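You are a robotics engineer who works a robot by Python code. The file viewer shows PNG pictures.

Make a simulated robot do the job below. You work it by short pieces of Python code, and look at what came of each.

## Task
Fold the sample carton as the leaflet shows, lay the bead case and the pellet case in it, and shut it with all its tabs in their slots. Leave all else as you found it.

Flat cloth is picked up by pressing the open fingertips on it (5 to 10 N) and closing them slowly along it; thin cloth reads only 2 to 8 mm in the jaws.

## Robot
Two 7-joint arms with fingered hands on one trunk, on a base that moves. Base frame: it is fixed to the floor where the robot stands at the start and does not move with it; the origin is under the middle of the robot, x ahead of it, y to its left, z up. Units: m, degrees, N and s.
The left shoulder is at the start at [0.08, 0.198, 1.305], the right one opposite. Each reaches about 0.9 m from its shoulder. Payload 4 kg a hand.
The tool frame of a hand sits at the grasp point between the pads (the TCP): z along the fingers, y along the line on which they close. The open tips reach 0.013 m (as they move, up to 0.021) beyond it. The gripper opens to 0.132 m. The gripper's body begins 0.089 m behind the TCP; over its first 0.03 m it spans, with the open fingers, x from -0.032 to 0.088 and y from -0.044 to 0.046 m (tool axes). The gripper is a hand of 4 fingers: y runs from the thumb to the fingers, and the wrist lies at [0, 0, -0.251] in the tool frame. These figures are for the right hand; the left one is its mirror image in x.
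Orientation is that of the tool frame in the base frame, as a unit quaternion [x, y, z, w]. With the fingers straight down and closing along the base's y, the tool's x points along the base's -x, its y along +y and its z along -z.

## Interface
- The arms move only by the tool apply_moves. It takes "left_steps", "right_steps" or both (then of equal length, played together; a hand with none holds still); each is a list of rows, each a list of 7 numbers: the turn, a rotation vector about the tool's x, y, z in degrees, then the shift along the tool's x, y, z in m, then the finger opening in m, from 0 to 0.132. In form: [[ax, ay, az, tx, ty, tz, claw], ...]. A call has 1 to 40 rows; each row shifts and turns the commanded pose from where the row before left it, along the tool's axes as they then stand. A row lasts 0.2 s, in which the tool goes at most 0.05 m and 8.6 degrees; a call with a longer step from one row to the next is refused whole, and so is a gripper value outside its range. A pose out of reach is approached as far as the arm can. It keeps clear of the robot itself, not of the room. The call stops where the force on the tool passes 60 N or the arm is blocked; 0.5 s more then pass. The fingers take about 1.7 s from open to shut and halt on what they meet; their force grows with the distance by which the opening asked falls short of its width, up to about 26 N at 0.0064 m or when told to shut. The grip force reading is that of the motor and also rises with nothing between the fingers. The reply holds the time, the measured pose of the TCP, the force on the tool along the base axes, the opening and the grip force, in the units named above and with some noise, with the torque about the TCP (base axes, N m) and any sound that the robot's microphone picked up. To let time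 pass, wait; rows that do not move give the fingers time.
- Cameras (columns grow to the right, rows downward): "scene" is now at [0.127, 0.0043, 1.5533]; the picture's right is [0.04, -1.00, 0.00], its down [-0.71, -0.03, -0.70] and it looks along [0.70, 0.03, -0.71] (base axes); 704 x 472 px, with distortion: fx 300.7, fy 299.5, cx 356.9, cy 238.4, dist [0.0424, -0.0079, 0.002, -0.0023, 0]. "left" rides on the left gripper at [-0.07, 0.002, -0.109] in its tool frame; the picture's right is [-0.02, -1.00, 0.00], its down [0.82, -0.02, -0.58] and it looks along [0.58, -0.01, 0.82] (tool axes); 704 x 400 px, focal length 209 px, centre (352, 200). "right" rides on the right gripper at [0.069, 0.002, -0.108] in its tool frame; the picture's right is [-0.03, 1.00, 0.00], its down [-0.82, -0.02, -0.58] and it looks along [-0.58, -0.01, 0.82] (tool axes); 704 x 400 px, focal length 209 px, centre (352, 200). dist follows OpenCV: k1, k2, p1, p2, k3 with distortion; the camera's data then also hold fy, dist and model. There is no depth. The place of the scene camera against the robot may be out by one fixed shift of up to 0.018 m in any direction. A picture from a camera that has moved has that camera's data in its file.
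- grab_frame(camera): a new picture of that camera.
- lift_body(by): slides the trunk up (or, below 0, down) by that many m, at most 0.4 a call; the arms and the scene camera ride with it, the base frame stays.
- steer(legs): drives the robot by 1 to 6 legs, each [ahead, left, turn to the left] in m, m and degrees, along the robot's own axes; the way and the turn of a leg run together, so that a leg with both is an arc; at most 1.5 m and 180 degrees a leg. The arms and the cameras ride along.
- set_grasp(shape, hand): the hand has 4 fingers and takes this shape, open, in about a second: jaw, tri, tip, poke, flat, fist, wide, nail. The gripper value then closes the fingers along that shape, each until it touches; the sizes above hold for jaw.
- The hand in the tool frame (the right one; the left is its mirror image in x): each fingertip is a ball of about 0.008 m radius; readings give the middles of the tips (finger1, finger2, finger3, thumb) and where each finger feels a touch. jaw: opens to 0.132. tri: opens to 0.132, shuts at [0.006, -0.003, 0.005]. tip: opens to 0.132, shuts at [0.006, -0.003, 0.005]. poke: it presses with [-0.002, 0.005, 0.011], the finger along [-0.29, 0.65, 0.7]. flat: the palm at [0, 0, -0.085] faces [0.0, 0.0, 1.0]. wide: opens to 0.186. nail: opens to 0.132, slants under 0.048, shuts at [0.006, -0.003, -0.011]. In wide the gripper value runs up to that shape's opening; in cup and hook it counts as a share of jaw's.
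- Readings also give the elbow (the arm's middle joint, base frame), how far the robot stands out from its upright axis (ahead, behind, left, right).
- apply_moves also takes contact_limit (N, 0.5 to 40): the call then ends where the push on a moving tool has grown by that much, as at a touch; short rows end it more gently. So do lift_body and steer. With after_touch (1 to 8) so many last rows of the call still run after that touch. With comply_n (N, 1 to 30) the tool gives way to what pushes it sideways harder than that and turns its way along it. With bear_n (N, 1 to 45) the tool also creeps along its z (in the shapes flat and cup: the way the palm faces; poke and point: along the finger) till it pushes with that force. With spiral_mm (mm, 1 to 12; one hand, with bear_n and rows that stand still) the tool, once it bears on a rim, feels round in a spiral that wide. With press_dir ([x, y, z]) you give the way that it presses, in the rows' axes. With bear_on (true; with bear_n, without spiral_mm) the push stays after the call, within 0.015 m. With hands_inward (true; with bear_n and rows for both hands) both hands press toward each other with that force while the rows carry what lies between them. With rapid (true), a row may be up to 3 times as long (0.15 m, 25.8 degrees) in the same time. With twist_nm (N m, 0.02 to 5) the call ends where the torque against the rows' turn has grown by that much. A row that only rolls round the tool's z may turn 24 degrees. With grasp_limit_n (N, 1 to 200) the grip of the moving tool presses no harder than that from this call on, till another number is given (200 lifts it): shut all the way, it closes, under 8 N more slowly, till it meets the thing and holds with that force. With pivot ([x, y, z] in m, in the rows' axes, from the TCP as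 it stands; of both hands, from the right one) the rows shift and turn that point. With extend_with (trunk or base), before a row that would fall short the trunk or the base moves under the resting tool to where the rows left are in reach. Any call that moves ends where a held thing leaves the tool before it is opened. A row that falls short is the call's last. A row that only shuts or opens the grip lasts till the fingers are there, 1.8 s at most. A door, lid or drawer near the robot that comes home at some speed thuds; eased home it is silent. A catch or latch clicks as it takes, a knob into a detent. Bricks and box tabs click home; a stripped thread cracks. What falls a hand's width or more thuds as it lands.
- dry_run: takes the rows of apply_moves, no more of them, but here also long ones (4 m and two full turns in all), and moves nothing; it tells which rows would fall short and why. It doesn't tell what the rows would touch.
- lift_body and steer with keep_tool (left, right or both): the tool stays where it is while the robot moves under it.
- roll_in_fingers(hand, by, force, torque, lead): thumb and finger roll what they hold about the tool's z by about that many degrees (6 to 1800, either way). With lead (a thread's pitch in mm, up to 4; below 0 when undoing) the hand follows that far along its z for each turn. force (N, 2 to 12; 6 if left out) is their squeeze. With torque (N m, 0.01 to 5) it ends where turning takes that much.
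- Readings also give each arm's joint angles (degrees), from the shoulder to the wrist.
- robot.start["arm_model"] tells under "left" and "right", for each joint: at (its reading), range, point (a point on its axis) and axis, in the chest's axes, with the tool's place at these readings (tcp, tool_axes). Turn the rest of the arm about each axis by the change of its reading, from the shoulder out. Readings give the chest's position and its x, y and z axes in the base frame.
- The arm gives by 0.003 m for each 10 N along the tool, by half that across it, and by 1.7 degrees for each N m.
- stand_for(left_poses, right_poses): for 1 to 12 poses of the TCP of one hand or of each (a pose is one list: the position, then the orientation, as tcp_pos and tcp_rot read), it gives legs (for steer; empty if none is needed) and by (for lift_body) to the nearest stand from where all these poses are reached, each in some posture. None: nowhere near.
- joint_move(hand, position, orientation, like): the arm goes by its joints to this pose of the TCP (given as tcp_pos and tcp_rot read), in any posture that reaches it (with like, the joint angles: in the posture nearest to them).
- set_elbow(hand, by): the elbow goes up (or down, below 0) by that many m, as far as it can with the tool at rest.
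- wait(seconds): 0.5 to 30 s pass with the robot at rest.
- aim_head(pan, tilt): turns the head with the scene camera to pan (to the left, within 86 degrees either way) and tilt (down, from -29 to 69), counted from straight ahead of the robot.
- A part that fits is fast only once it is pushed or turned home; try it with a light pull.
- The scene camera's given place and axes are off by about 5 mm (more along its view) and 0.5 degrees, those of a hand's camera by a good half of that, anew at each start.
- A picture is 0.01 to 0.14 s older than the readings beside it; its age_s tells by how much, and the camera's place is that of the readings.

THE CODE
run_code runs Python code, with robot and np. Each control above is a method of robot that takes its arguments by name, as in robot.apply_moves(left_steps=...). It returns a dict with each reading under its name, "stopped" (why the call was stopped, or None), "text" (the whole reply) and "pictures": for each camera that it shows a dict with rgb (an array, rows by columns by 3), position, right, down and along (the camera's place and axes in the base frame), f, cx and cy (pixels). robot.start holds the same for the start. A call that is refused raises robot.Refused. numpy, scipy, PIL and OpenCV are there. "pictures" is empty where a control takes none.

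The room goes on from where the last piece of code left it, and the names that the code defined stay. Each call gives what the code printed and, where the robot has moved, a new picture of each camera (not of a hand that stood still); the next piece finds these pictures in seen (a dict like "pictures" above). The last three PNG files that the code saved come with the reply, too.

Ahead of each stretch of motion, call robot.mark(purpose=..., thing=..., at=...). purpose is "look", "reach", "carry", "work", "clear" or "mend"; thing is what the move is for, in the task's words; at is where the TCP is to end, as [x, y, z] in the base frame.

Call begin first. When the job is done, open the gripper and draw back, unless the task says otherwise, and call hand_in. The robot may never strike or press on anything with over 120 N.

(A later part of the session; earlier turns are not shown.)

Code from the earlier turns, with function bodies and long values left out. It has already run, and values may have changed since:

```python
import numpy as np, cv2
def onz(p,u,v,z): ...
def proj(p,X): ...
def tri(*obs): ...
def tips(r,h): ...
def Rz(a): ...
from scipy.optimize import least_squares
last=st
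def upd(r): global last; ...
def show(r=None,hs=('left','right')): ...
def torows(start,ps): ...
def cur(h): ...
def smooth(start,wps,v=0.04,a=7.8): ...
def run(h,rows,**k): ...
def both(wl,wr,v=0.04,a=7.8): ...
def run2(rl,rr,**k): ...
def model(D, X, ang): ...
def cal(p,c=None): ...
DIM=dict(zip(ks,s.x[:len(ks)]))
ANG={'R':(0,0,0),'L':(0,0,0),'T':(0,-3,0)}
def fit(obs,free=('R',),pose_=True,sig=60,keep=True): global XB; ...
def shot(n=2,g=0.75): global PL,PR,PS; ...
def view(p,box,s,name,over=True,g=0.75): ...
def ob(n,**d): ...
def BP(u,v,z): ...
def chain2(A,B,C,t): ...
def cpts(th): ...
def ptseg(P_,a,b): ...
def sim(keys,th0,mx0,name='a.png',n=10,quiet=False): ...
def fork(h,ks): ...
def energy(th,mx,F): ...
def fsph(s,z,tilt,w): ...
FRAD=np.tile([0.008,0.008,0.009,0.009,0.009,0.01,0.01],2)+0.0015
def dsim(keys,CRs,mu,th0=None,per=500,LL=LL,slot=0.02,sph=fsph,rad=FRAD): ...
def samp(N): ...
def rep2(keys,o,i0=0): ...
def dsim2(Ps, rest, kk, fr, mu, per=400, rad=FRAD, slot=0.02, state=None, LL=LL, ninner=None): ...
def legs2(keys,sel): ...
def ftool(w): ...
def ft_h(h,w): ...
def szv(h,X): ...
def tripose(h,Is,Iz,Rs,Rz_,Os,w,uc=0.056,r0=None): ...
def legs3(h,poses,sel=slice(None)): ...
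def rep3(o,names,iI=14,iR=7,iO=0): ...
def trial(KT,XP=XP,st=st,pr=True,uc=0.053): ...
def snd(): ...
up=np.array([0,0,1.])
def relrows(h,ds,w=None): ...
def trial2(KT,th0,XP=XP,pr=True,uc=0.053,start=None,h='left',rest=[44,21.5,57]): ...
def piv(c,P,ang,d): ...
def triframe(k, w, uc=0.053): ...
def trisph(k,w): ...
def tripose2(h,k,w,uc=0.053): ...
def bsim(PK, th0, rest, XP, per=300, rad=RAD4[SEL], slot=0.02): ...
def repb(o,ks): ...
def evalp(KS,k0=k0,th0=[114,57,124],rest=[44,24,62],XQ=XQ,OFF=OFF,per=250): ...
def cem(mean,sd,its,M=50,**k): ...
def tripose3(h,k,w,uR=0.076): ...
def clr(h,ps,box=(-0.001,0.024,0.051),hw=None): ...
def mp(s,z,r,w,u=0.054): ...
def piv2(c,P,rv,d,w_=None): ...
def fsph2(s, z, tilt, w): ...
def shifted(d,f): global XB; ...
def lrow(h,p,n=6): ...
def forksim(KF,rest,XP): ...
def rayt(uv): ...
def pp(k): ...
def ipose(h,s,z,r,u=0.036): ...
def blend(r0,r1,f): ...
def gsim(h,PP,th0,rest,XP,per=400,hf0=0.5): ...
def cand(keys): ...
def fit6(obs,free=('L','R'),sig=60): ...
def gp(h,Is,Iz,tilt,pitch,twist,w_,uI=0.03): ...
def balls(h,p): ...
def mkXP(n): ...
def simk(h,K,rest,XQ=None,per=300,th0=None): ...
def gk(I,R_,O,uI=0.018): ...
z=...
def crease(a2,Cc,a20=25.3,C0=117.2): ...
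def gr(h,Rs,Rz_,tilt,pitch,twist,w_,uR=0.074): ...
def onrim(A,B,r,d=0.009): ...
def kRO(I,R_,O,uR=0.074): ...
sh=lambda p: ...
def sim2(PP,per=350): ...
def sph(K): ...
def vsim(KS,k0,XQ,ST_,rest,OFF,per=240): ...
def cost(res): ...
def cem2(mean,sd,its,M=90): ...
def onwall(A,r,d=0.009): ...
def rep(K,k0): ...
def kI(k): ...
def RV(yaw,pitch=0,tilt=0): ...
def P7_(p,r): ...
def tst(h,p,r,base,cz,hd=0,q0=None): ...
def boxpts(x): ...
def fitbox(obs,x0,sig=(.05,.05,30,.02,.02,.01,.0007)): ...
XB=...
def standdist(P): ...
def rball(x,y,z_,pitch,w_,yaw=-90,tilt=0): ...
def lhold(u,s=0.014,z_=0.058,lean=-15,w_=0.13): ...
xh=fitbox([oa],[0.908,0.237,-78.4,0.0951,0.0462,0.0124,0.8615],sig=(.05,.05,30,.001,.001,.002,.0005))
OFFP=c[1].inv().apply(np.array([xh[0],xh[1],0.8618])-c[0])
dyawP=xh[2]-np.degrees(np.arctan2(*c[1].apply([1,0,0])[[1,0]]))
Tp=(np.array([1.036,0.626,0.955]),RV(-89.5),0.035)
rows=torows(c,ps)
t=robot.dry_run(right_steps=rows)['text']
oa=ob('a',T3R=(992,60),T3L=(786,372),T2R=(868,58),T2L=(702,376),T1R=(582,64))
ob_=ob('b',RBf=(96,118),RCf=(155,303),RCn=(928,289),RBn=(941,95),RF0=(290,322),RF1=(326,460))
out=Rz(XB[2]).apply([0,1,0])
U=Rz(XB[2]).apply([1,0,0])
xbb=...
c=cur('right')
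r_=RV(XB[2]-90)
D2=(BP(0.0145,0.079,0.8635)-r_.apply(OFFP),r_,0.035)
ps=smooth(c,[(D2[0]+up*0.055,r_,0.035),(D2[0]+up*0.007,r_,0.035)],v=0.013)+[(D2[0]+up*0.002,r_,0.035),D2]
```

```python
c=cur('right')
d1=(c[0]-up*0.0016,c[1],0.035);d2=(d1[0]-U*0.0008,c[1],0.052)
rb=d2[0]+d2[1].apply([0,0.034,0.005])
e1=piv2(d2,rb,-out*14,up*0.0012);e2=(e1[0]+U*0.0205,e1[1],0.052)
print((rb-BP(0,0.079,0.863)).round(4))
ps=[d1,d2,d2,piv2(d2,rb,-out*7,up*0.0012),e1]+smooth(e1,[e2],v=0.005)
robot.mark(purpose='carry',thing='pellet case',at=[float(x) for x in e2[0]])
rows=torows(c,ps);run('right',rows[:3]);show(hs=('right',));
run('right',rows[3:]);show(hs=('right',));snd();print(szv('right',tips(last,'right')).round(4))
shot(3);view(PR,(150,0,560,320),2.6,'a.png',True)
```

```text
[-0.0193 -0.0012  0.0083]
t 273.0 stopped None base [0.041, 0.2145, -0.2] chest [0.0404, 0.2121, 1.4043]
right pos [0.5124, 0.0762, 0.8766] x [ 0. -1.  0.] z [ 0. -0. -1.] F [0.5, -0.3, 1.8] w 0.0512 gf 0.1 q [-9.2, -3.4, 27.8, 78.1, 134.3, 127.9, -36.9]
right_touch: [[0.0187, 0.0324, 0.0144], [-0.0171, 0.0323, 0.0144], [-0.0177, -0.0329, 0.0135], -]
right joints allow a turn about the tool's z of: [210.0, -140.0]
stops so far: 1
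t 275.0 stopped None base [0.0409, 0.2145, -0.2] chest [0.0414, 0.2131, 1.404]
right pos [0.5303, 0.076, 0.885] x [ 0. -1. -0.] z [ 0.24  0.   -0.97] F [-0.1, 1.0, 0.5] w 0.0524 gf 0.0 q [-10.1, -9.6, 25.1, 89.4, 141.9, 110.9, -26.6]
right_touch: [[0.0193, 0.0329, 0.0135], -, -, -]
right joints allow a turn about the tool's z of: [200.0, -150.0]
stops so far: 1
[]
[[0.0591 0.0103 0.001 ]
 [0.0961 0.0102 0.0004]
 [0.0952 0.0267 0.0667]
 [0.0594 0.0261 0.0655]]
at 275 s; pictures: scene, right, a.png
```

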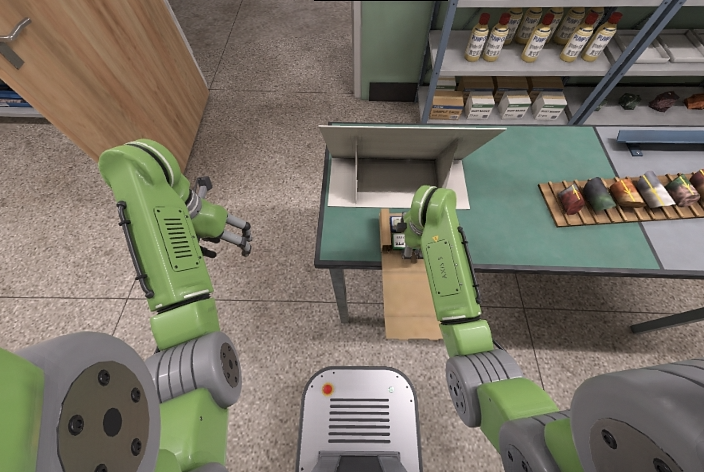

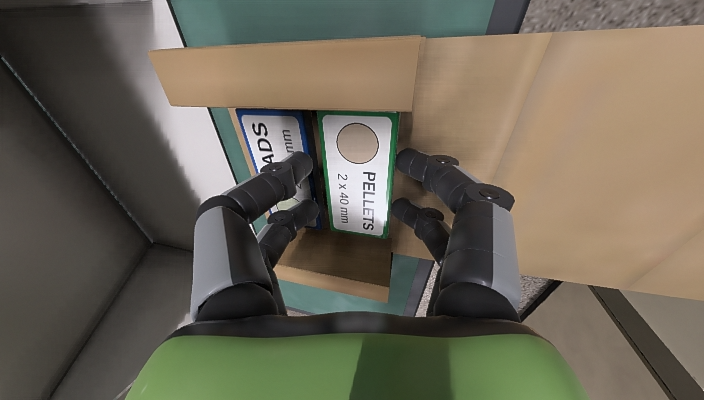

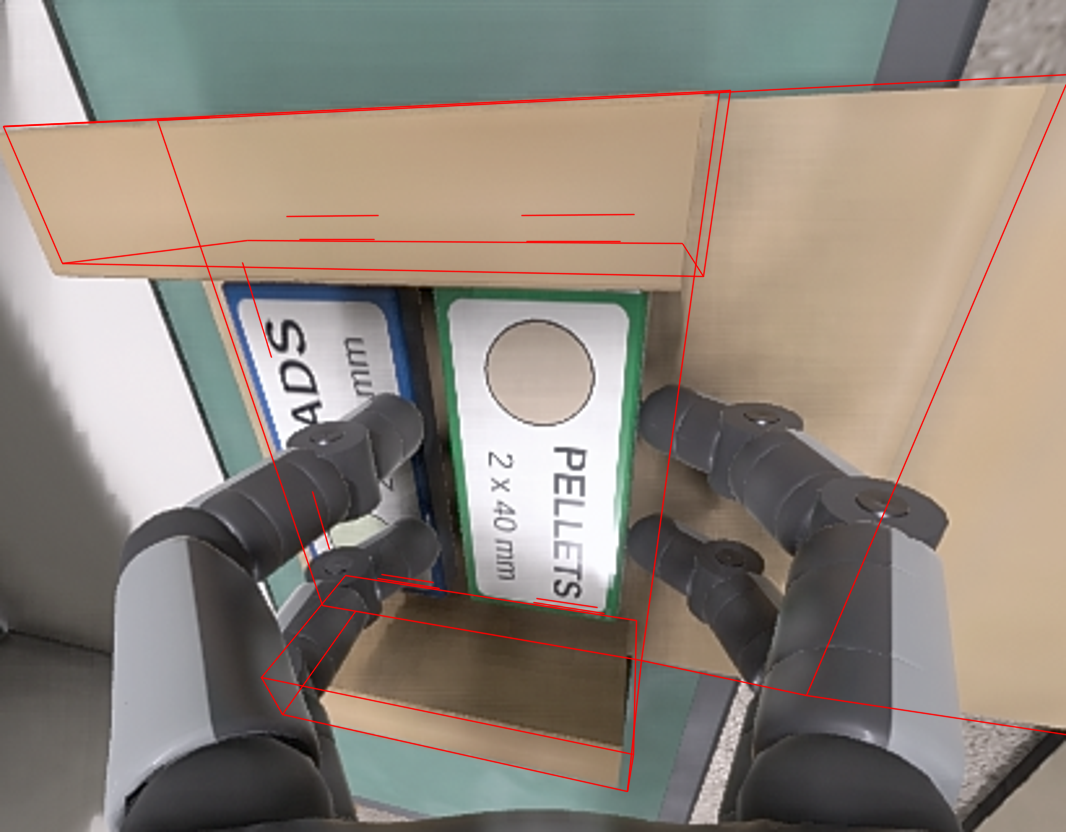

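```python
XB[0]+=0.002;XB[1]+=0.0005
def rbp(u,z_,pitch,w_,v=0.079,front=False):
    r=Rz(XB[2])*RV(-90,pitch);return (BP(u,v,0.8615+z_)-r.apply([0,(-1 if front else 1)*(w_/2+0.008),0.005]),r,w_)
c=cur('right')
PRE=rbp(-0.246,-0.012,25,0.05)
wr=[rbp(-0.008,0.030,15,0.05),rbp(-0.10,0.050,19,0.05),rbp(-0.232,0.030,24,0.05),PRE]
HL=gp('left',0.014,0.0577,-13,0,0,0.13,0.065);HLa=(HL[0]+up*0.02,HL[1],0.13)
wl=[(HLa[0]+[-0.03,0.06,0.035],HL[1],0.12),HLa]
rl,rr=both(wl,wr,v=0.03,a=7)
t=robot.dry_run(left_steps=rl,right_steps=rr)['text'];print(len(rl),t[:500])
if t.startswith('every'):
    robot.mark(purpose='reach',thing='sample carton: free end of the lid',at=[float(x) for x in PRE[0]])
    run2(rl,rr);show();snd()
    shot(4);view(PR,(0,0,704,400),1.55,'a.png',True);view(PL,(300,0,704,330),2.6,'b.png',True)
```

```text
12 every row is in reach
left fingertips at the last pose, as now bent (base frame): [[0.601, 0.251, 0.914], [0.565, 0.25, 0.914], [0.565, 0.178, 0.931], [0.602, 0.177, 0.931]]
right fingertips at the last pose, as now bent (base frame): [[0.253, 0.059, 0.849], [0.253, 0.095, 0.849], [0.315, 0.095, 0.878], [0.314, 0.059, 0.878]]
t 278.6 stopped None base [0.041, 0.2145, -0.2] chest [0.041, 0.2108, 1.4071]
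left pos [0.5835, 0.2157, 0.9272] x [-1.   -0.01 -0.  ] z [ 0.   -0.22 -0.97] F [0.2, 0.3, 0.0] w 0.1284 gf 0.0 q [-16.2, 7.1, 43.4, 48.6, 153.3, 116.5, -110.7]
right pos [0.2833, 0.0768, 0.8683] x [ 0. -1.  0.] z [ 0.42 -0.   -0.91] F [-0.7, 0.9, 0.5] w 0.048 gf 0.1 q [-48.2, -50.3, 7.7, 128.9, 136.5, 83.2, 27.9]
left joints allow a turn about the tool's z of: [60.0, -280.0]
right joints allow a turn about the tool's z of: [140.0, -200.0]
stops so far: 1
[]
at 279 s; pictures: scene, right, left, a.png, b.png
```

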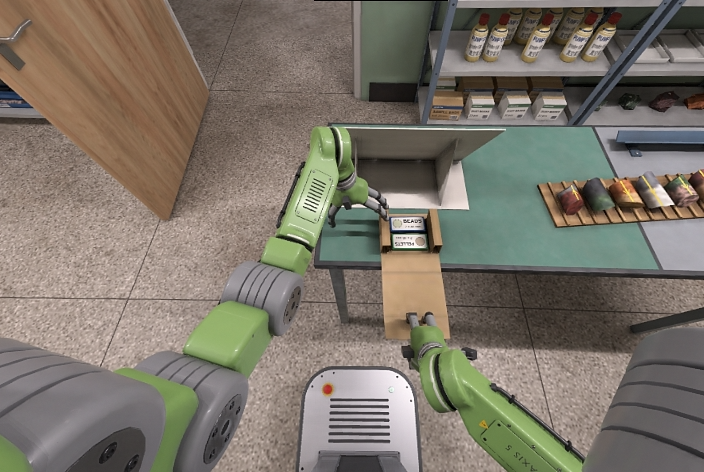

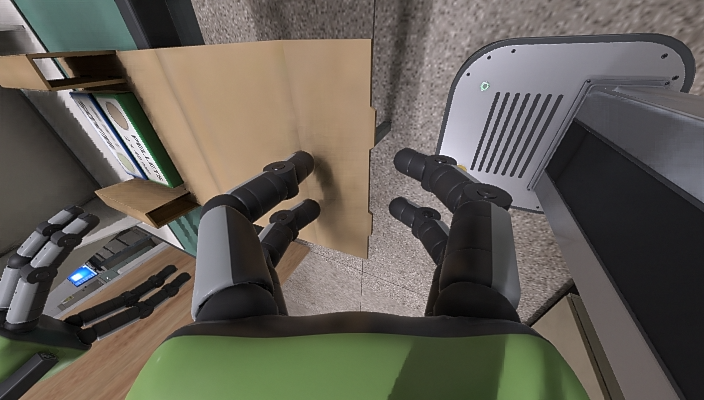

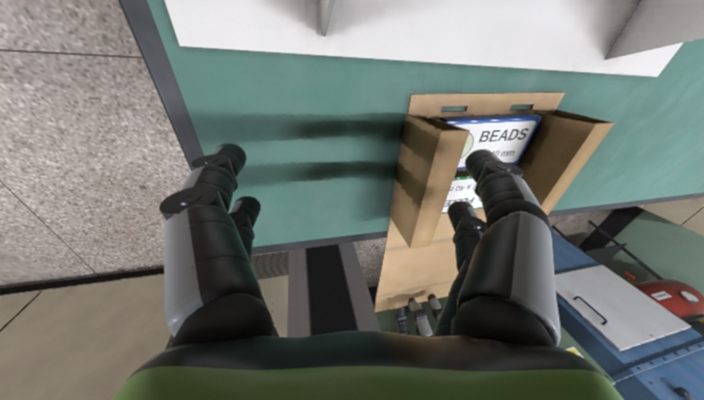

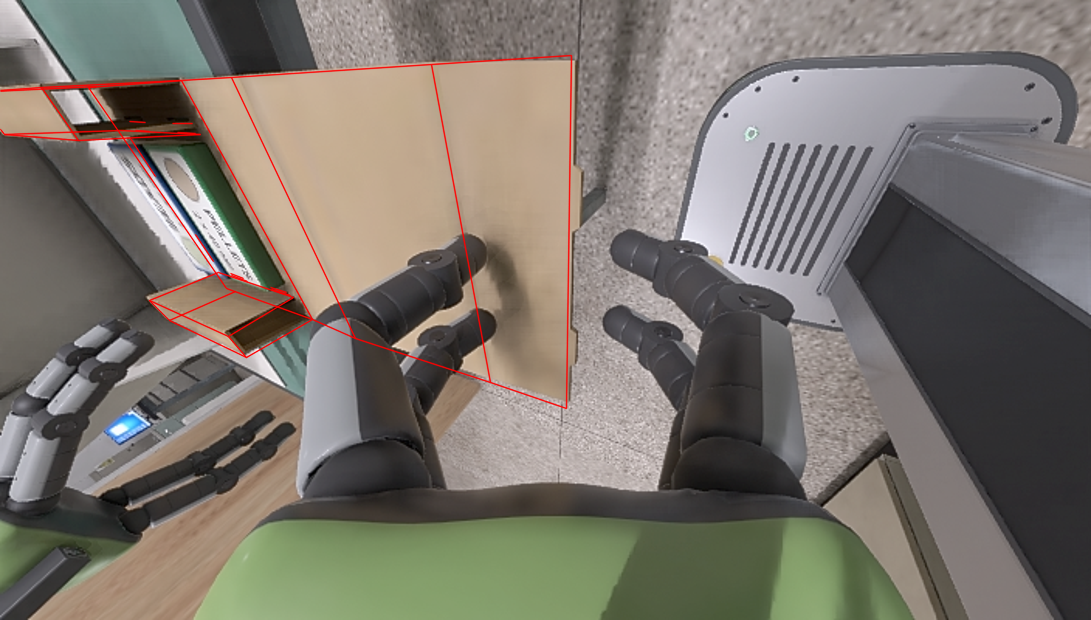

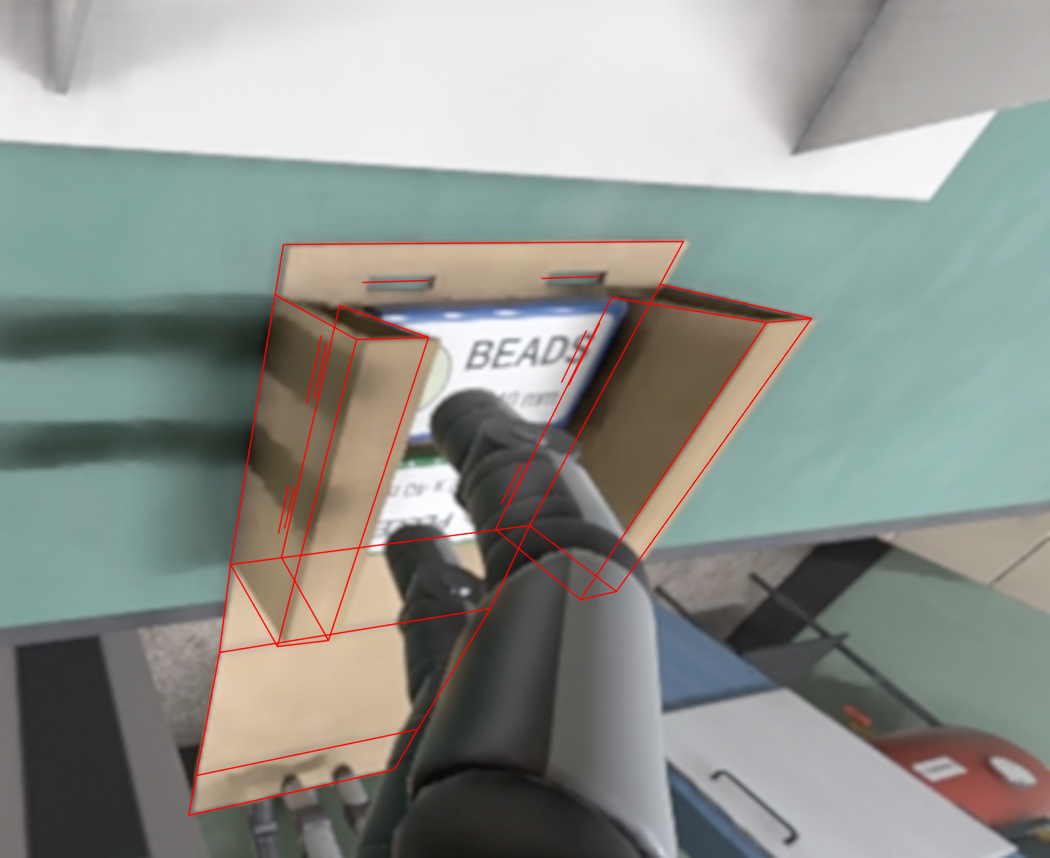

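```python
view(PR,(300,20,420,280),4,'a.png',False);view(PS,(370,230,470,350),8,'c.png',False)
```

```text
at 279 s; pictures: a.png, c.png
```

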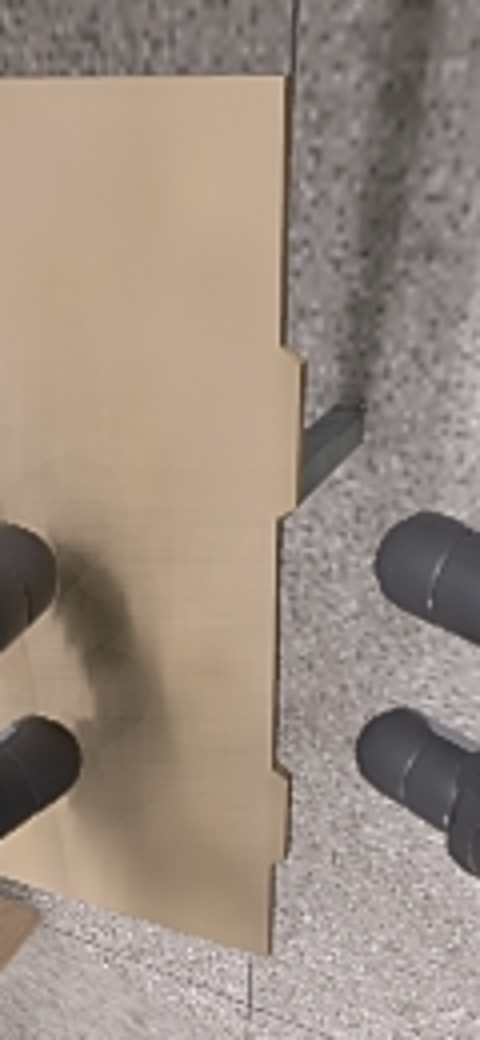

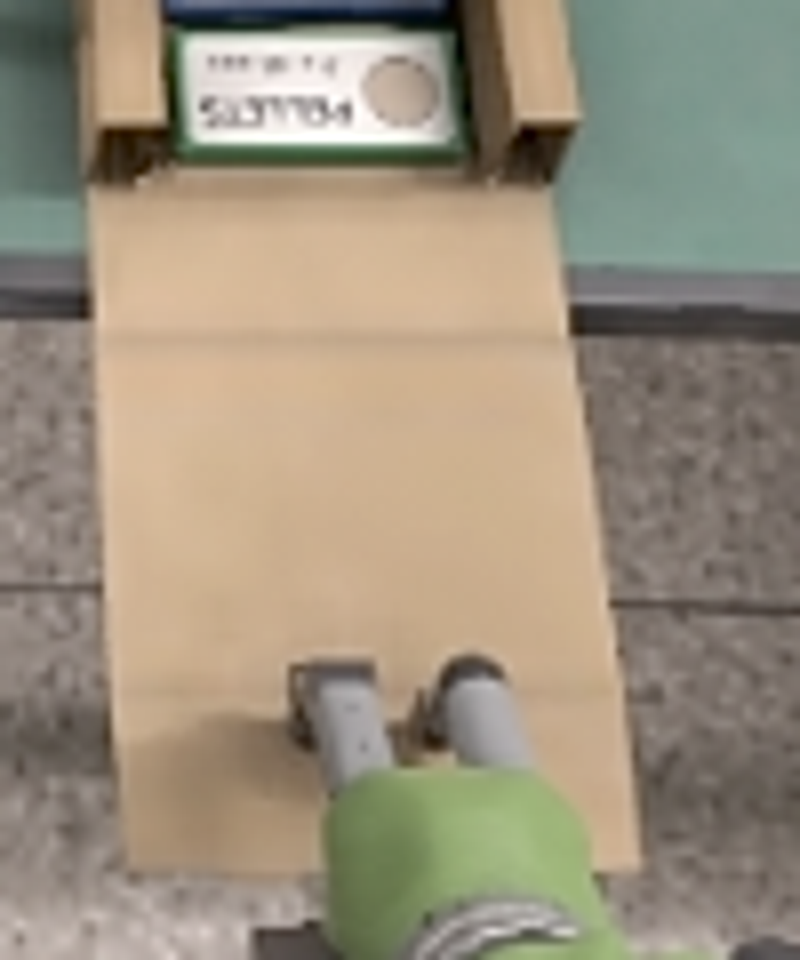

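```python
oa=ob('a',R=(283,75),L=(267,952));oc=ob('c',R=(642,869),L=(131,869))
for k in 'RL':
    X,e=tri((cal(PR),*oa[1][k]),(cal(PS),*oc[1][k]));print(k,Rz(-XB[2]).apply(X-[XB[0],XB[1],0.8615]).round(4),e)
f=lambda x:np.r_[proj(cal(PR),np.array([BP(x[0],x[2],0.8615+x[1]),BP(x[0],x[2]+DIM['Wd'],0.8615+x[1])])).ravel()-np.r_[oa[1]['R'],oa[1]['L']],x[2]/0.002]
print(least_squares(f,[-0.222,0,0],x_scale=.001).x.round(4))
for uv in[(283,348),(298,362),(296,505),(278,518),(272,768),(285,778),(283,858),(270,866)]:
    print(Rz(-XB[2]).apply(onz(cal(PR),*(np.array(uv)/4+[300,20]-0.5),0.8615-0.005)-[XB[0],XB[1],0.8615]).round(4),end=' ')
print();print(szv('right',tips(last,'right')).round(4));print(szv('left',tips(last,'left')).round(4))
```

```text
R [-0.2278  0.0022  0.0098] [0.0006, 0.0006]
L [-0.2246  0.1513 -0.0018] [0.0017, 0.0017]
[-0.2205 -0.0078  0.0009]
[-0.2223  0.0307 -0.005 ] [-0.2245  0.0323 -0.005 ] [-0.2249  0.0524 -0.005 ] [-0.2221  0.0549 -0.005 ] [-0.2219  0.1035 -0.005 ] [-0.2245  0.1051 -0.005 ] [-0.2246  0.1256 -0.005 ] [-0.2219  0.1289 -0.005 ] 
[[ 0.0605 -0.012  -0.245 ]
 [ 0.097  -0.0114 -0.2435]
 [ 0.0965  0.0166 -0.184 ]
 [ 0.0598  0.0151 -0.185 ]]
[[-0.1281  0.0445  0.1016]
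 [-0.1287  0.0444  0.0658]
 [ 0.0137  0.0768  0.0658]
 [ 0.0138  0.0774  0.1036]]
at 279 s; pictures: none, as the robot has not moved
```

```python
def t1(th,r,d): a=np.radians(th);return -r*np.cos(a)-d*np.sin(a),r*np.sin(a)-d*np.cos(a)
def t2(ph,r,d=0.009): a=np.radians(ph);return r*np.sin(a)-d*np.cos(a),0.054+r*np.cos(a)+d*np.sin(a)
cl=cur('left');cr=cur('right')
HLp=(HL[0]-up*0.003,HL[1],0.13)
pl=[(HL[0]+up*d,HL[1],0.13) for d in(0.012,0.005,0.001,-0.0015,-0.003)]
HK=rbp(-0.220,-0.0205,25,0.05)
pr=[rbp(*k,25,0.05) for k in[(-0.242,-0.017),(-0.236,-0.020),(-0.230,-0.021),(-0.224,-0.021)]]+[HK]
SW=[rbp(*t1(*k),25,0.05) for k in[(3,0.215,0.014),(20,0.211,0.012),(45,0.204,0.009),(70,0.200,0.009),(90,0.199,0.009)]]
rl,rr=torows(cl,pl),torows(cr,pr);r2=torows(HK,smooth(HK,SW,v=0.02))
t=robot.dry_run(left_steps=rl+z(0.13,len(r2)),right_steps=rr+r2)['text'];print(t[:400])
if t.startswith('every'):
    robot.mark(purpose='reach',thing='sample carton: hold the rim, hook the lid',at=[float(x) for x in HK[0]])
    run2(rl,rr);show();snd();print(szv('left',tips(last,'left')).round(4))
    shot(3);view(PR,(150,0,560,320),2.6,'a.png',True);view(PL,(300,0,704,330),2.6,'b.png',True)
```

```text
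every row is in reach
left fingertips at the last pose, as now bent (base frame): [[0.6, 0.285, 0.883], [0.564, 0.285, 0.883], [0.564, 0.143, 0.916], [0.601, 0.143, 0.916]]
right fingertips at the last pose, as now bent (base frame): [[0.489, 0.06, 1.061], [0.49, 0.096, 1.061], [0.549, 0.096, 1.089], [0.549, 0.06, 1.087]]
t 280.3 stopped None base [0.0409, 0.2145, -0.2] chest [0.0397, 0.2108, 1.4069]
left pos [0.5817, 0.2163, 0.906] x [-1.    0.01 -0.  ] z [ 0.   -0.23 -0.97] F [-0.8, 1.1, 3.6] w 0.1285 gf 0.1 q [-15.9, 8.2, 40.0, 47.7, 156.2, 112.1, -109.8]
right pos [0.3065, 0.0786, 0.8599] x [ 0.01 -1.   -0.  ] z [ 0.42  0.01 -0.91] F [-0.1, 0.0, -0.5] w 0.048 gf 0.1 q [-37.1, -47.0, 8.2, 125.9, 142.1, 79.2, 17.2]
left_touch: [-, -, [0.0178, -0.0728, 0.0113], [-0.019, -0.0724, 0.0113]]
left joints allow a turn about the tool's z of: [60.0, -280.0]
right joints allow a turn about the tool's z of: [150.0, -190.0]
stops so far: 1
[]
[[-0.1283  0.0226  0.1007]
 [-0.1293  0.0225  0.0649]
 [ 0.0135  0.057   0.0634]
 [ 0.0134  0.0569  0.1009]]
at 280 s; pictures: scene, right, left, a.png, b.png
```

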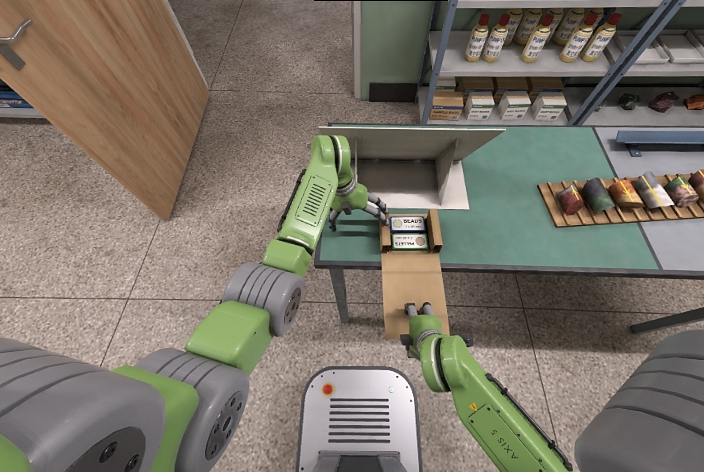

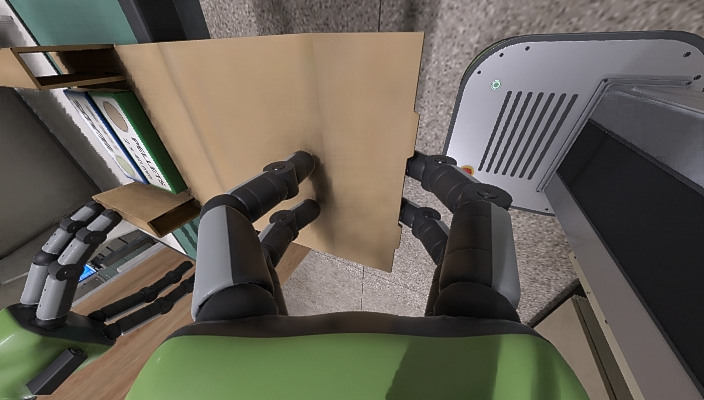

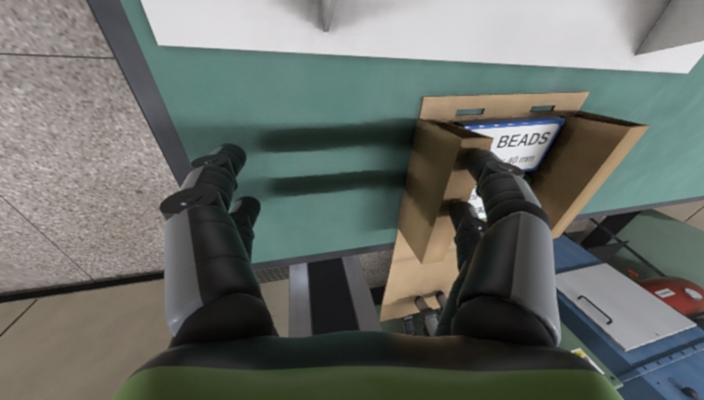

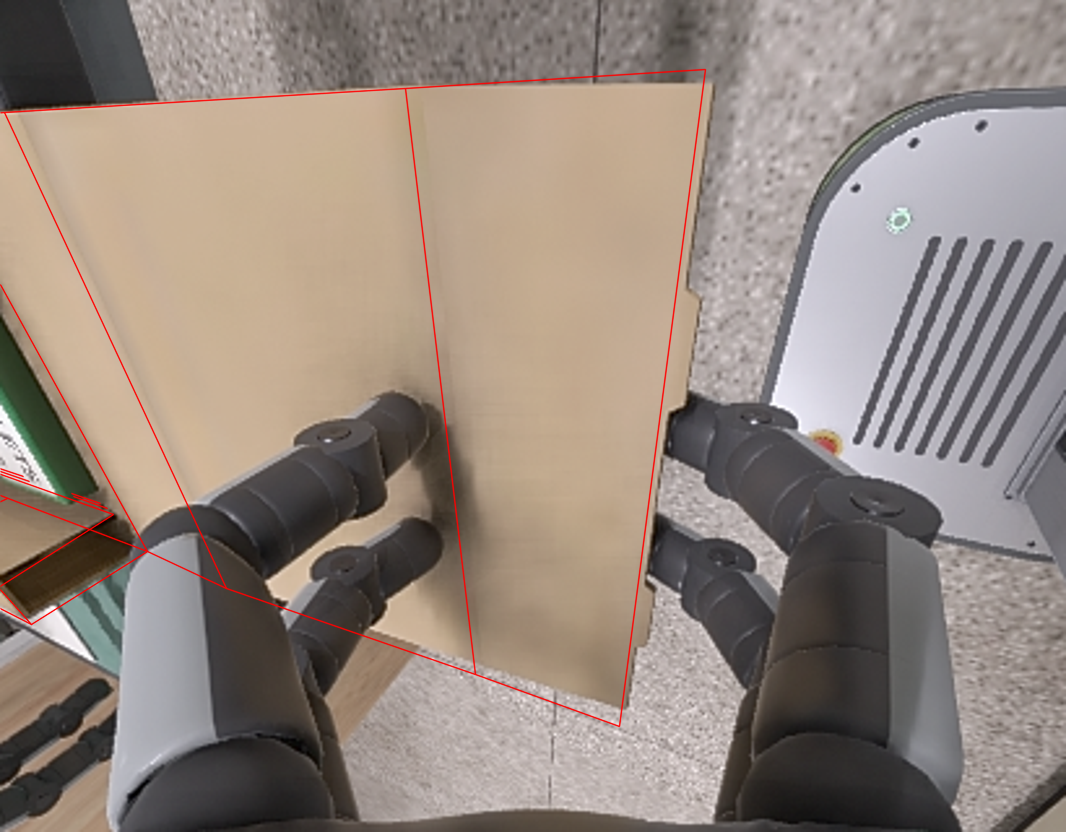

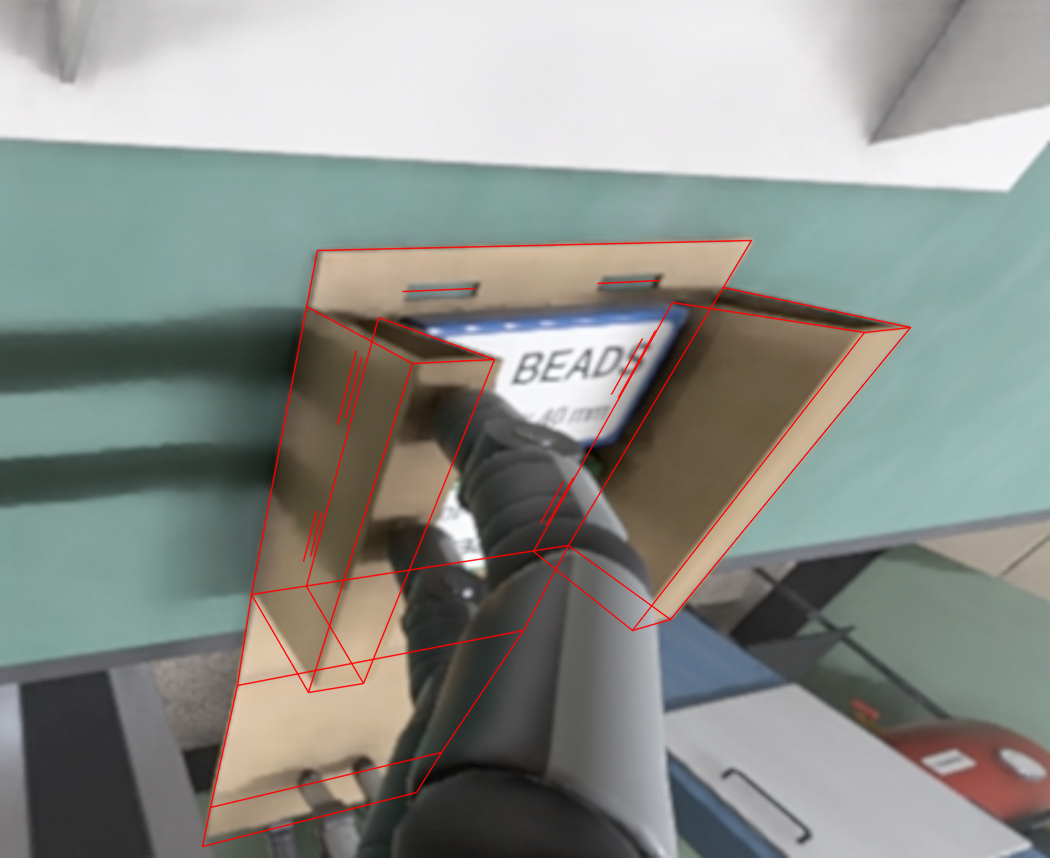

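```python
SW[-1]=rbp(*t1(89,0.199,0.009),25,0.05)
ps=smooth(HK,SW[:1],v=0.008)+smooth(SW[0],SW[1:],v=0.019)
rr=torows(HK,ps);rl=relrows('left',[-up*0.0012]*2)+z(0.13,len(rr)-2)
robot.mark(purpose='work',thing='sample carton: back wall up',at=[float(x) for x in SW[-1][0]])
run2(rl,rr);show();snd()
ANG['T']=(89,0,0)
shot(3);view(PR,(0,0,704,400),1.55,'a.png',True);view(PL,(300,0,704,400),2.4,'b.png',True)
```

```text
t 284.9 stopped None base [0.041, 0.2145, -0.2] chest [0.0402, 0.2108, 1.4069]
left pos [0.5837, 0.2137, 0.9058] x [-1.    0.01 -0.01] z [ 0.   -0.24 -0.97] F [-0.4, -1.1, 7.5] w 0.1301 gf 0.1 q [-15.8, 8.2, 39.8, 47.8, 156.9, 111.6, -109.8]
right pos [0.5136, 0.079, 1.0799] x [ 0.01 -1.   -0.  ] z [ 0.42  0.01 -0.91] F [0.0, -1.0, -0.8] w 0.0486 gf 0.0 q [-12.5, -23.6, 53.8, 102.8, 122.0, 139.0, -44.1]
left_touch: [-, -, [0.0183, -0.0716, 0.011], [-0.019, -0.0723, 0.0123]]
left joints allow a turn about the tool's z of: [60.0, -280.0]
right joints allow a turn about the tool's z of: [230.0, -140.0]
stops so far: 1
[]
at 285 s; pictures: scene, right, a.png, b.png
```

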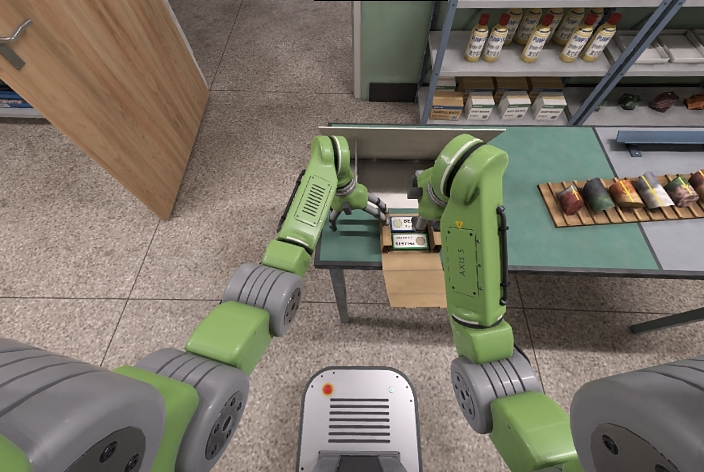

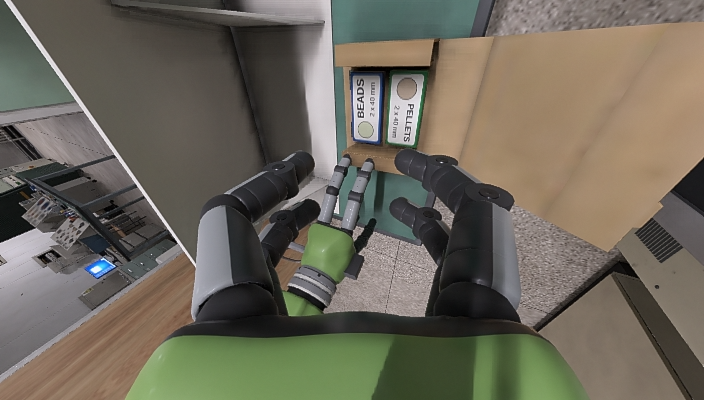

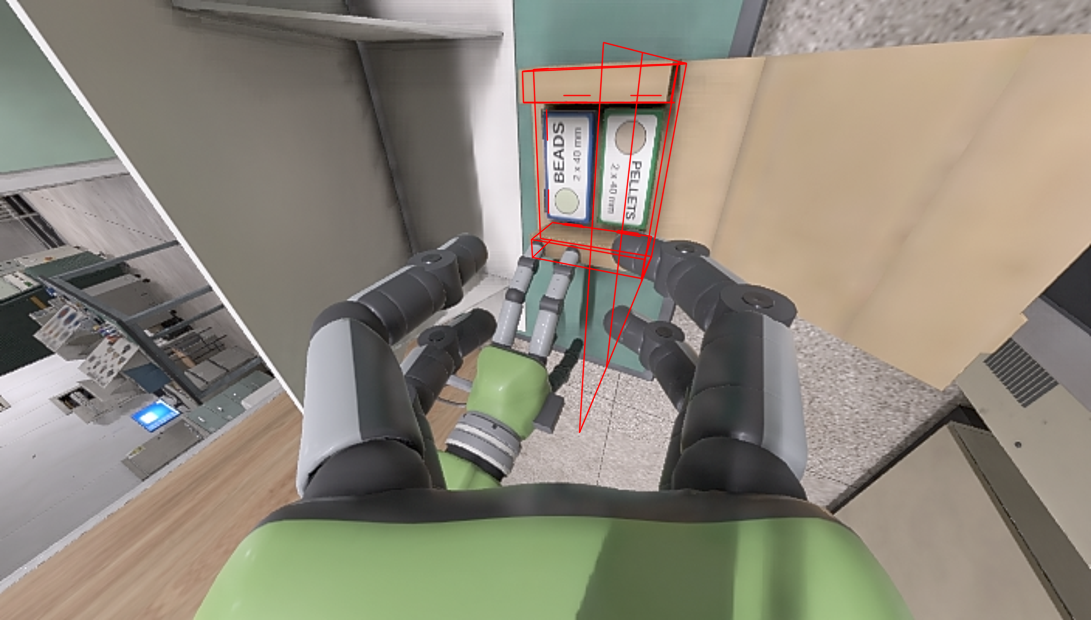

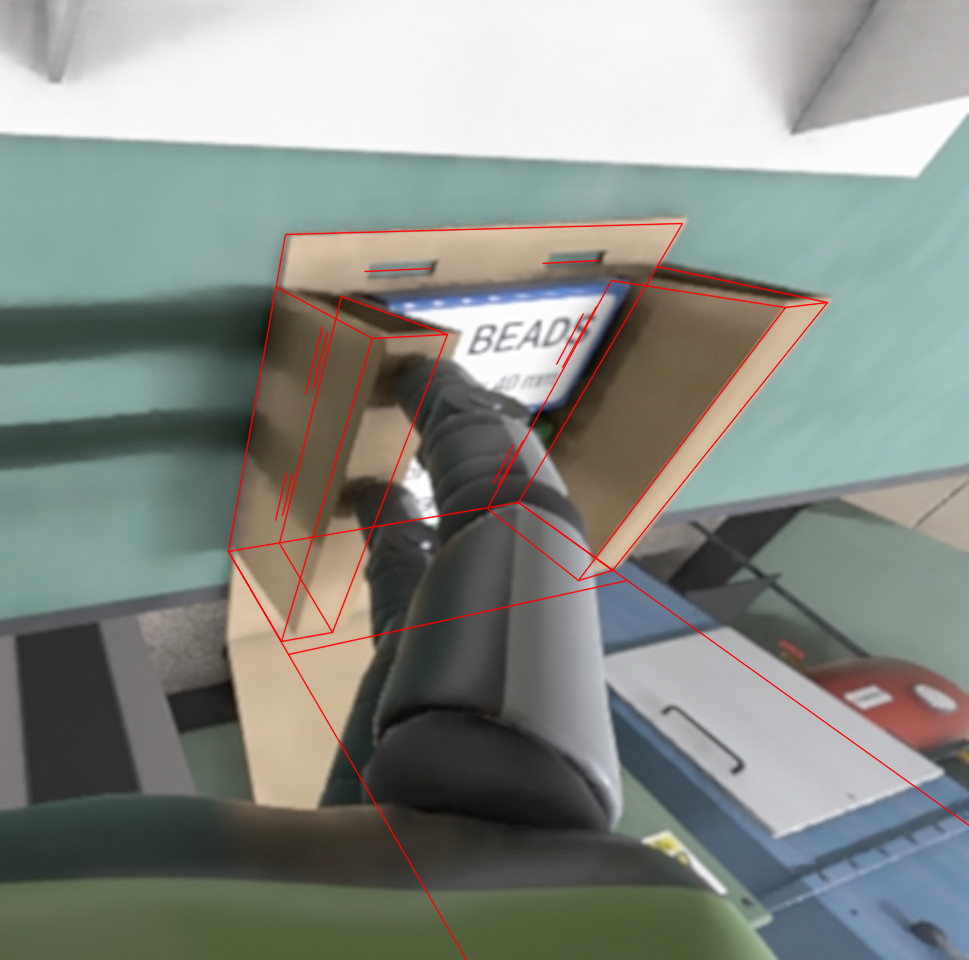

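```python
view(PR,(320,0,704,280),2.8,'a.png',False);view(PS,(370,200,470,330),7,'c.png',False);view(PL,(370,200,520,350),6,'b.png',False)
```

```text
at 285 s; pictures: a.png, c.png, b.png
```

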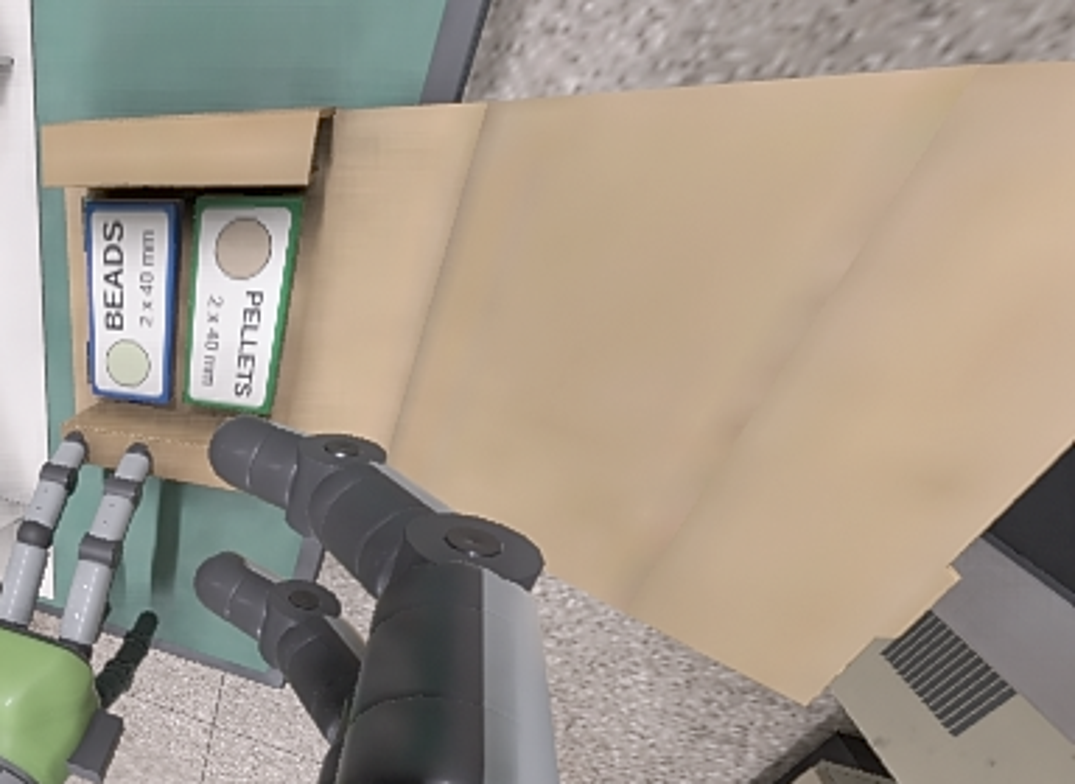

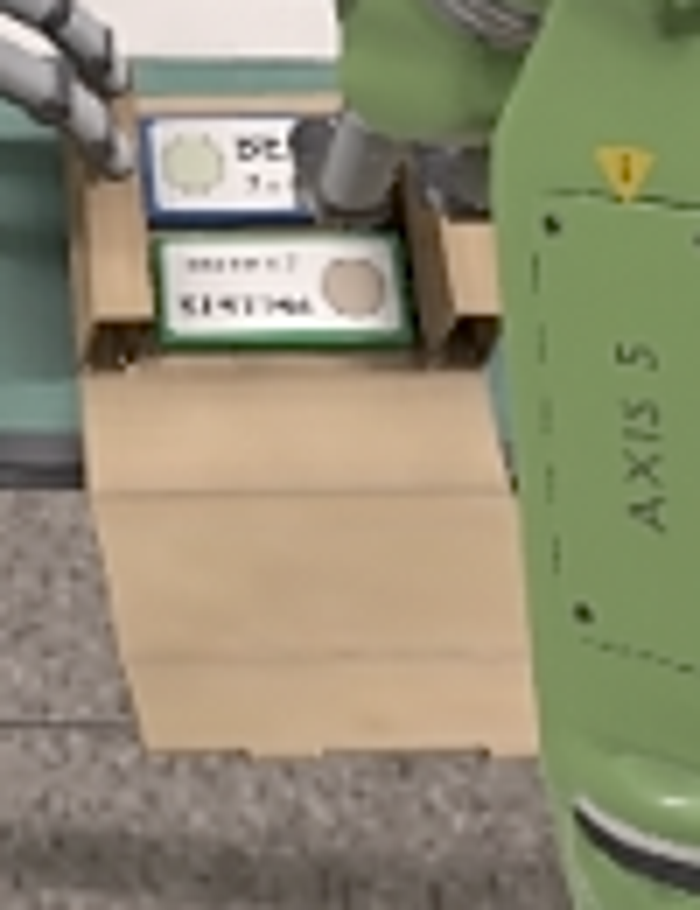

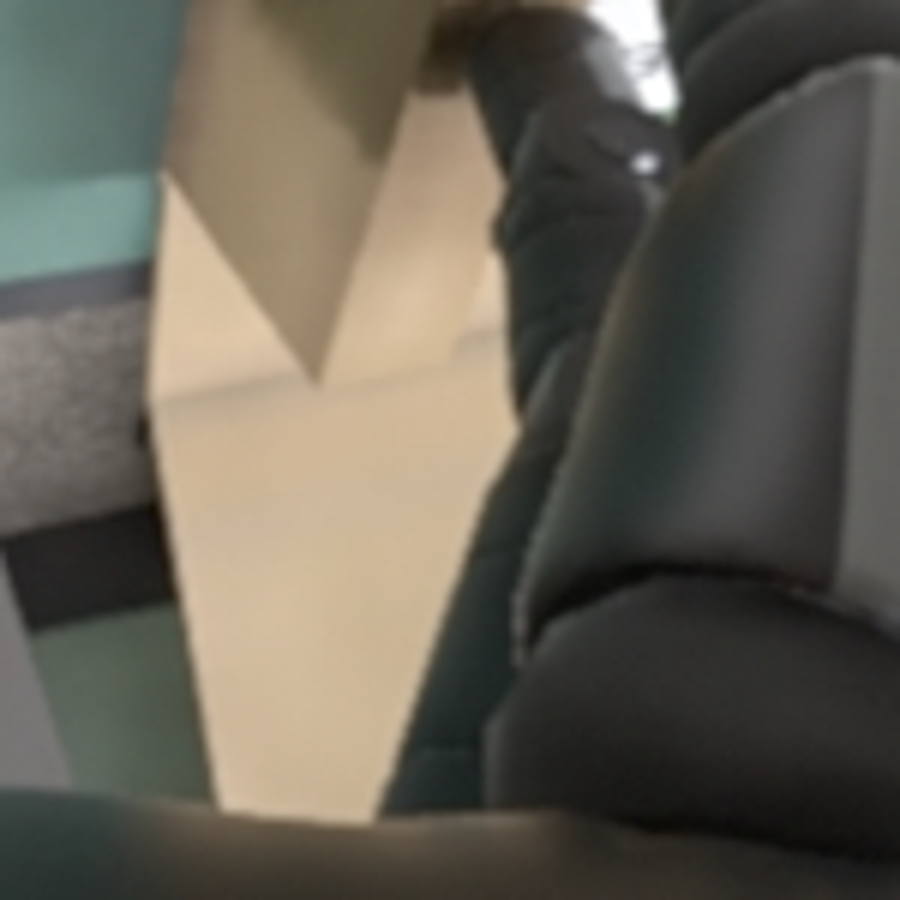

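```python
oa=ob('a',bNR=(335,109),T1R=(487,103),T2R=(980,65),T2L=(628,612),T3L=(806,705),RBn=(320,110),RCn=(309,186),RCf=(45,186),RBf=(42,127))
oc=ob('c',bNL=(84,368),bNR=(482,372),T1L=(93,494),T1R=(513,493),T2L=(127,660),T3L=(146,751),LBn=(92,320),LCn=(150,320),RCn=(452,316))
ob_=ob('b',bNL=(163,172),T1L=(150,403),LBn=(318,388))
def fitT(obs,lens=False,sig=60):
    global XB
    def un(x):
        an=dict(ANG);an['T']=tuple(x[3:6]);an['L']=(x[6],180-x[6],x[6]);an['R']=(x[7],180-x[7],x[7]);D=dict(DIM);D.update(T1=x[8],T2=x[9],T3=x[10]);return D,np.r_[x[:3],XB[3]],an
    x0=np.r_[XB[:3],ANG['T'],91,92,DIM.get('T1',0.054),DIM.get('T2',0.117),DIM.get('T3',0.051)]
    def r(x):
        m=model(*un(x));o_=[]
        for p,o in obs: o_+=list((proj(cal(p),np.array([m[k] for k in o]))-np.array(list(o.values()))).ravel())
        return np.r_[o_,(x-x0)/np.r_[.02,.02,10,[sig]*3,4,4,[0.003 if lens else 1e-5]*3]]
    s=least_squares(r,x0,x_scale=np.r_[.001,.001,1,3,3,3,3,3,.001,.001,.001]);print(s.x[:3].round(4),'T',s.x[3:6].round(1),'walls',s.x[6:8].round(1),s.x[8:].round(4),'rms',np.sqrt(np.mean(s.fun**2)).round(2));return un(s.x)
ANG['T']=(10,25,0)
D_,X_,an_=fitT([oa,oc,ob_],True);D_,X_,an_=fitT([oa,oc,ob_])
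```

```text
[ 0.5026 -0.0025  0.8423] T [ 8.9 30.7  1.1] walls [94.8 92.6] [0.0543 0.1164 0.0512] rms 0.94
[ 0.5025 -0.0024  0.8538] T [ 8.5 31.4  0.3] walls [94.8 92.6] [0.054 0.117 0.051] rms 0.94
at 285 s; pictures: none, as the robot has not moved
```

```python
XB=np.array([0.502,-0.002,0.7,0.8622]);ANG['T']=(8.5,31,0.5);ANG['L']=(94.5,85.5,94.5);out=Rz(XB[2]).apply([0,1,0]);U=Rz(XB[2]).apply([1,0,0])
def fb(u,z_,p,w_=0.13,v=0.079): return rbp(u,z_,p,w_,v,front=True)
def tailpts(T):
    a=np.radians(np.cumsum(T));L=np.array([0.054,0.117,0.054]);return np.vstack([[0,0],np.cumsum(np.stack([-L*np.cos(a),L*np.sin(a)],1),0)])
def handpts(p):
    P=np.vstack([ft_h('right',p[2]),[[x,y,z_] for x in(-0.02,0.02) for y in(-0.033,0.033) for z_ in(-0.1,-0.13)],[[0,0,-0.17],[0,0,-0.21],[0,0,-0.25],[0.07,0,-0.108]]])
    rad=np.r_[np.tile(FRAD[:7],4)-0.0015,[0.015]*8,0.045,0.048,0.055,0.025];q=szv('right',p[0]+p[1].apply(P));return q,rad
def tailclr(p,T):
    q,rad=handpts(p);C=tailpts(T);best=[]
    for a,b in zip(C,C[1:]):
        X=q[:,[2,1]];t=np.clip((X-a)@(b-a)/((b-a)@(b-a)),0,1);d=np.linalg.norm(X-a-t[:,None]*(b-a),axis=1);dv=np.maximum(np.maximum(-q[:,0],q[:,0]-0.158),0);best.append(np.hypot(d,dv)-rad-0.001)
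    b=np.min(best,0);tb=np.hypot(np.maximum(-0.041-q[:,2],0),np.maximum(np.maximum(q[:,1]+0.0005,-0.08-q[:,1]),0))-rad
    return round(b.min()*1e3),int(b.argmin()),round(tb.min()*1e3)
cr=cur('right')
for p0 in (52,56):
    wp=[fb(0.0,0.19,32,0.08,-0.035),fb(-0.05,0.08,45,0.12,-0.055),fb(-0.075,0.0,p0,0.13,-0.04),fb(-0.07,-0.004,p0,0.13,0.02),fb(-0.063,-0.002,p0,0.13,0.079)]
    ps=smooth(cr,wp,v=0.03,a=7);print([tailclr(p,ANG['T']) for p in ps])
    sw=[fb(*t1(th,r,0.009),pp_) for th,r,pp_ in[(15,0.057,p0),(35,0.055,p0-4),(60,0.052,p0-10),(90,0.048,p0-16)]]
    print([tailclr(p,(th,31,0)) for p,th in zip(sw,(15,35,60,90))])
    print(robot.dry_run(right_steps=torows(cr,ps+sw))['text'][:500])
```

```text
[(150, 9, 187), (136, 9, 178), (118, 2, 166), (96, 2, 152), (68, 2, 133), (40, 2, 112), (23, 2, 96), (24, 6, 88), (20, 30, 90), (27, 28, 67), (17, 29, 44), (21, 19, 27), (18, 16, 26), (10, 16, 24), (9, 16, 21), (6, 23, 18), (3, 23, 14)]
[(0, 14, 10), (0, 14, 18), (0, 21, 33), (0, 21, 41)]
right hand would fall short: row 7, 8, 9, 10, 11, 12, 13, 14, 15, 16, 17 (row 7: joint 5 at its end (1 is at the shoulder); short by 0.015 m and 1.0 degrees; another posture of the arm reaches the last pose; with extend_with the robot looks for a place from which the rows are in reach)
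right fingertips at the last pose, as now bent (base frame): [[0.407, 0.057, 0.846], [0.406, 0.093, 0.846], [0.46, 0.094, 0.885], [0.46, 0.058, 0.883]]
[(150, 9, 187), (135, 9, 178), (118, 2, 166), (95, 2, 151), (67, 2, 132), (39, 2, 112), (22, 2, 97), (24, 30, 89), (20, 30, 89), (26, 28, 66), (18, 29, 43), (21, 19, 26), (20, 16, 26), (11, 16, 24), (10, 23, 21), (8, 23, 18), (4, 23, 14)]
[(0, 14, 10), (0, 14, 18), (0, 21, 33), (0, 14, 41)]
right hand would fall short: row 7, 8, 9, 10, 11, 12, 13, 14, 15, 16, 17 (row 7: joint 5 at its end (1 is at the shoulder); short by 0.017 m and 1.0 degrees; another posture of the arm reaches the last pose; with extend_with the robot looks for a place from which the rows are in reach)
right fingertips at the last pose, as now bent (base frame): [[0.411, 0.057, 0.84], [0.411, 0.093, 0.84], [0.462, 0.094, 0.883], [0.462, 0.058, 0.881]]
at 285 s; pictures: scene
```

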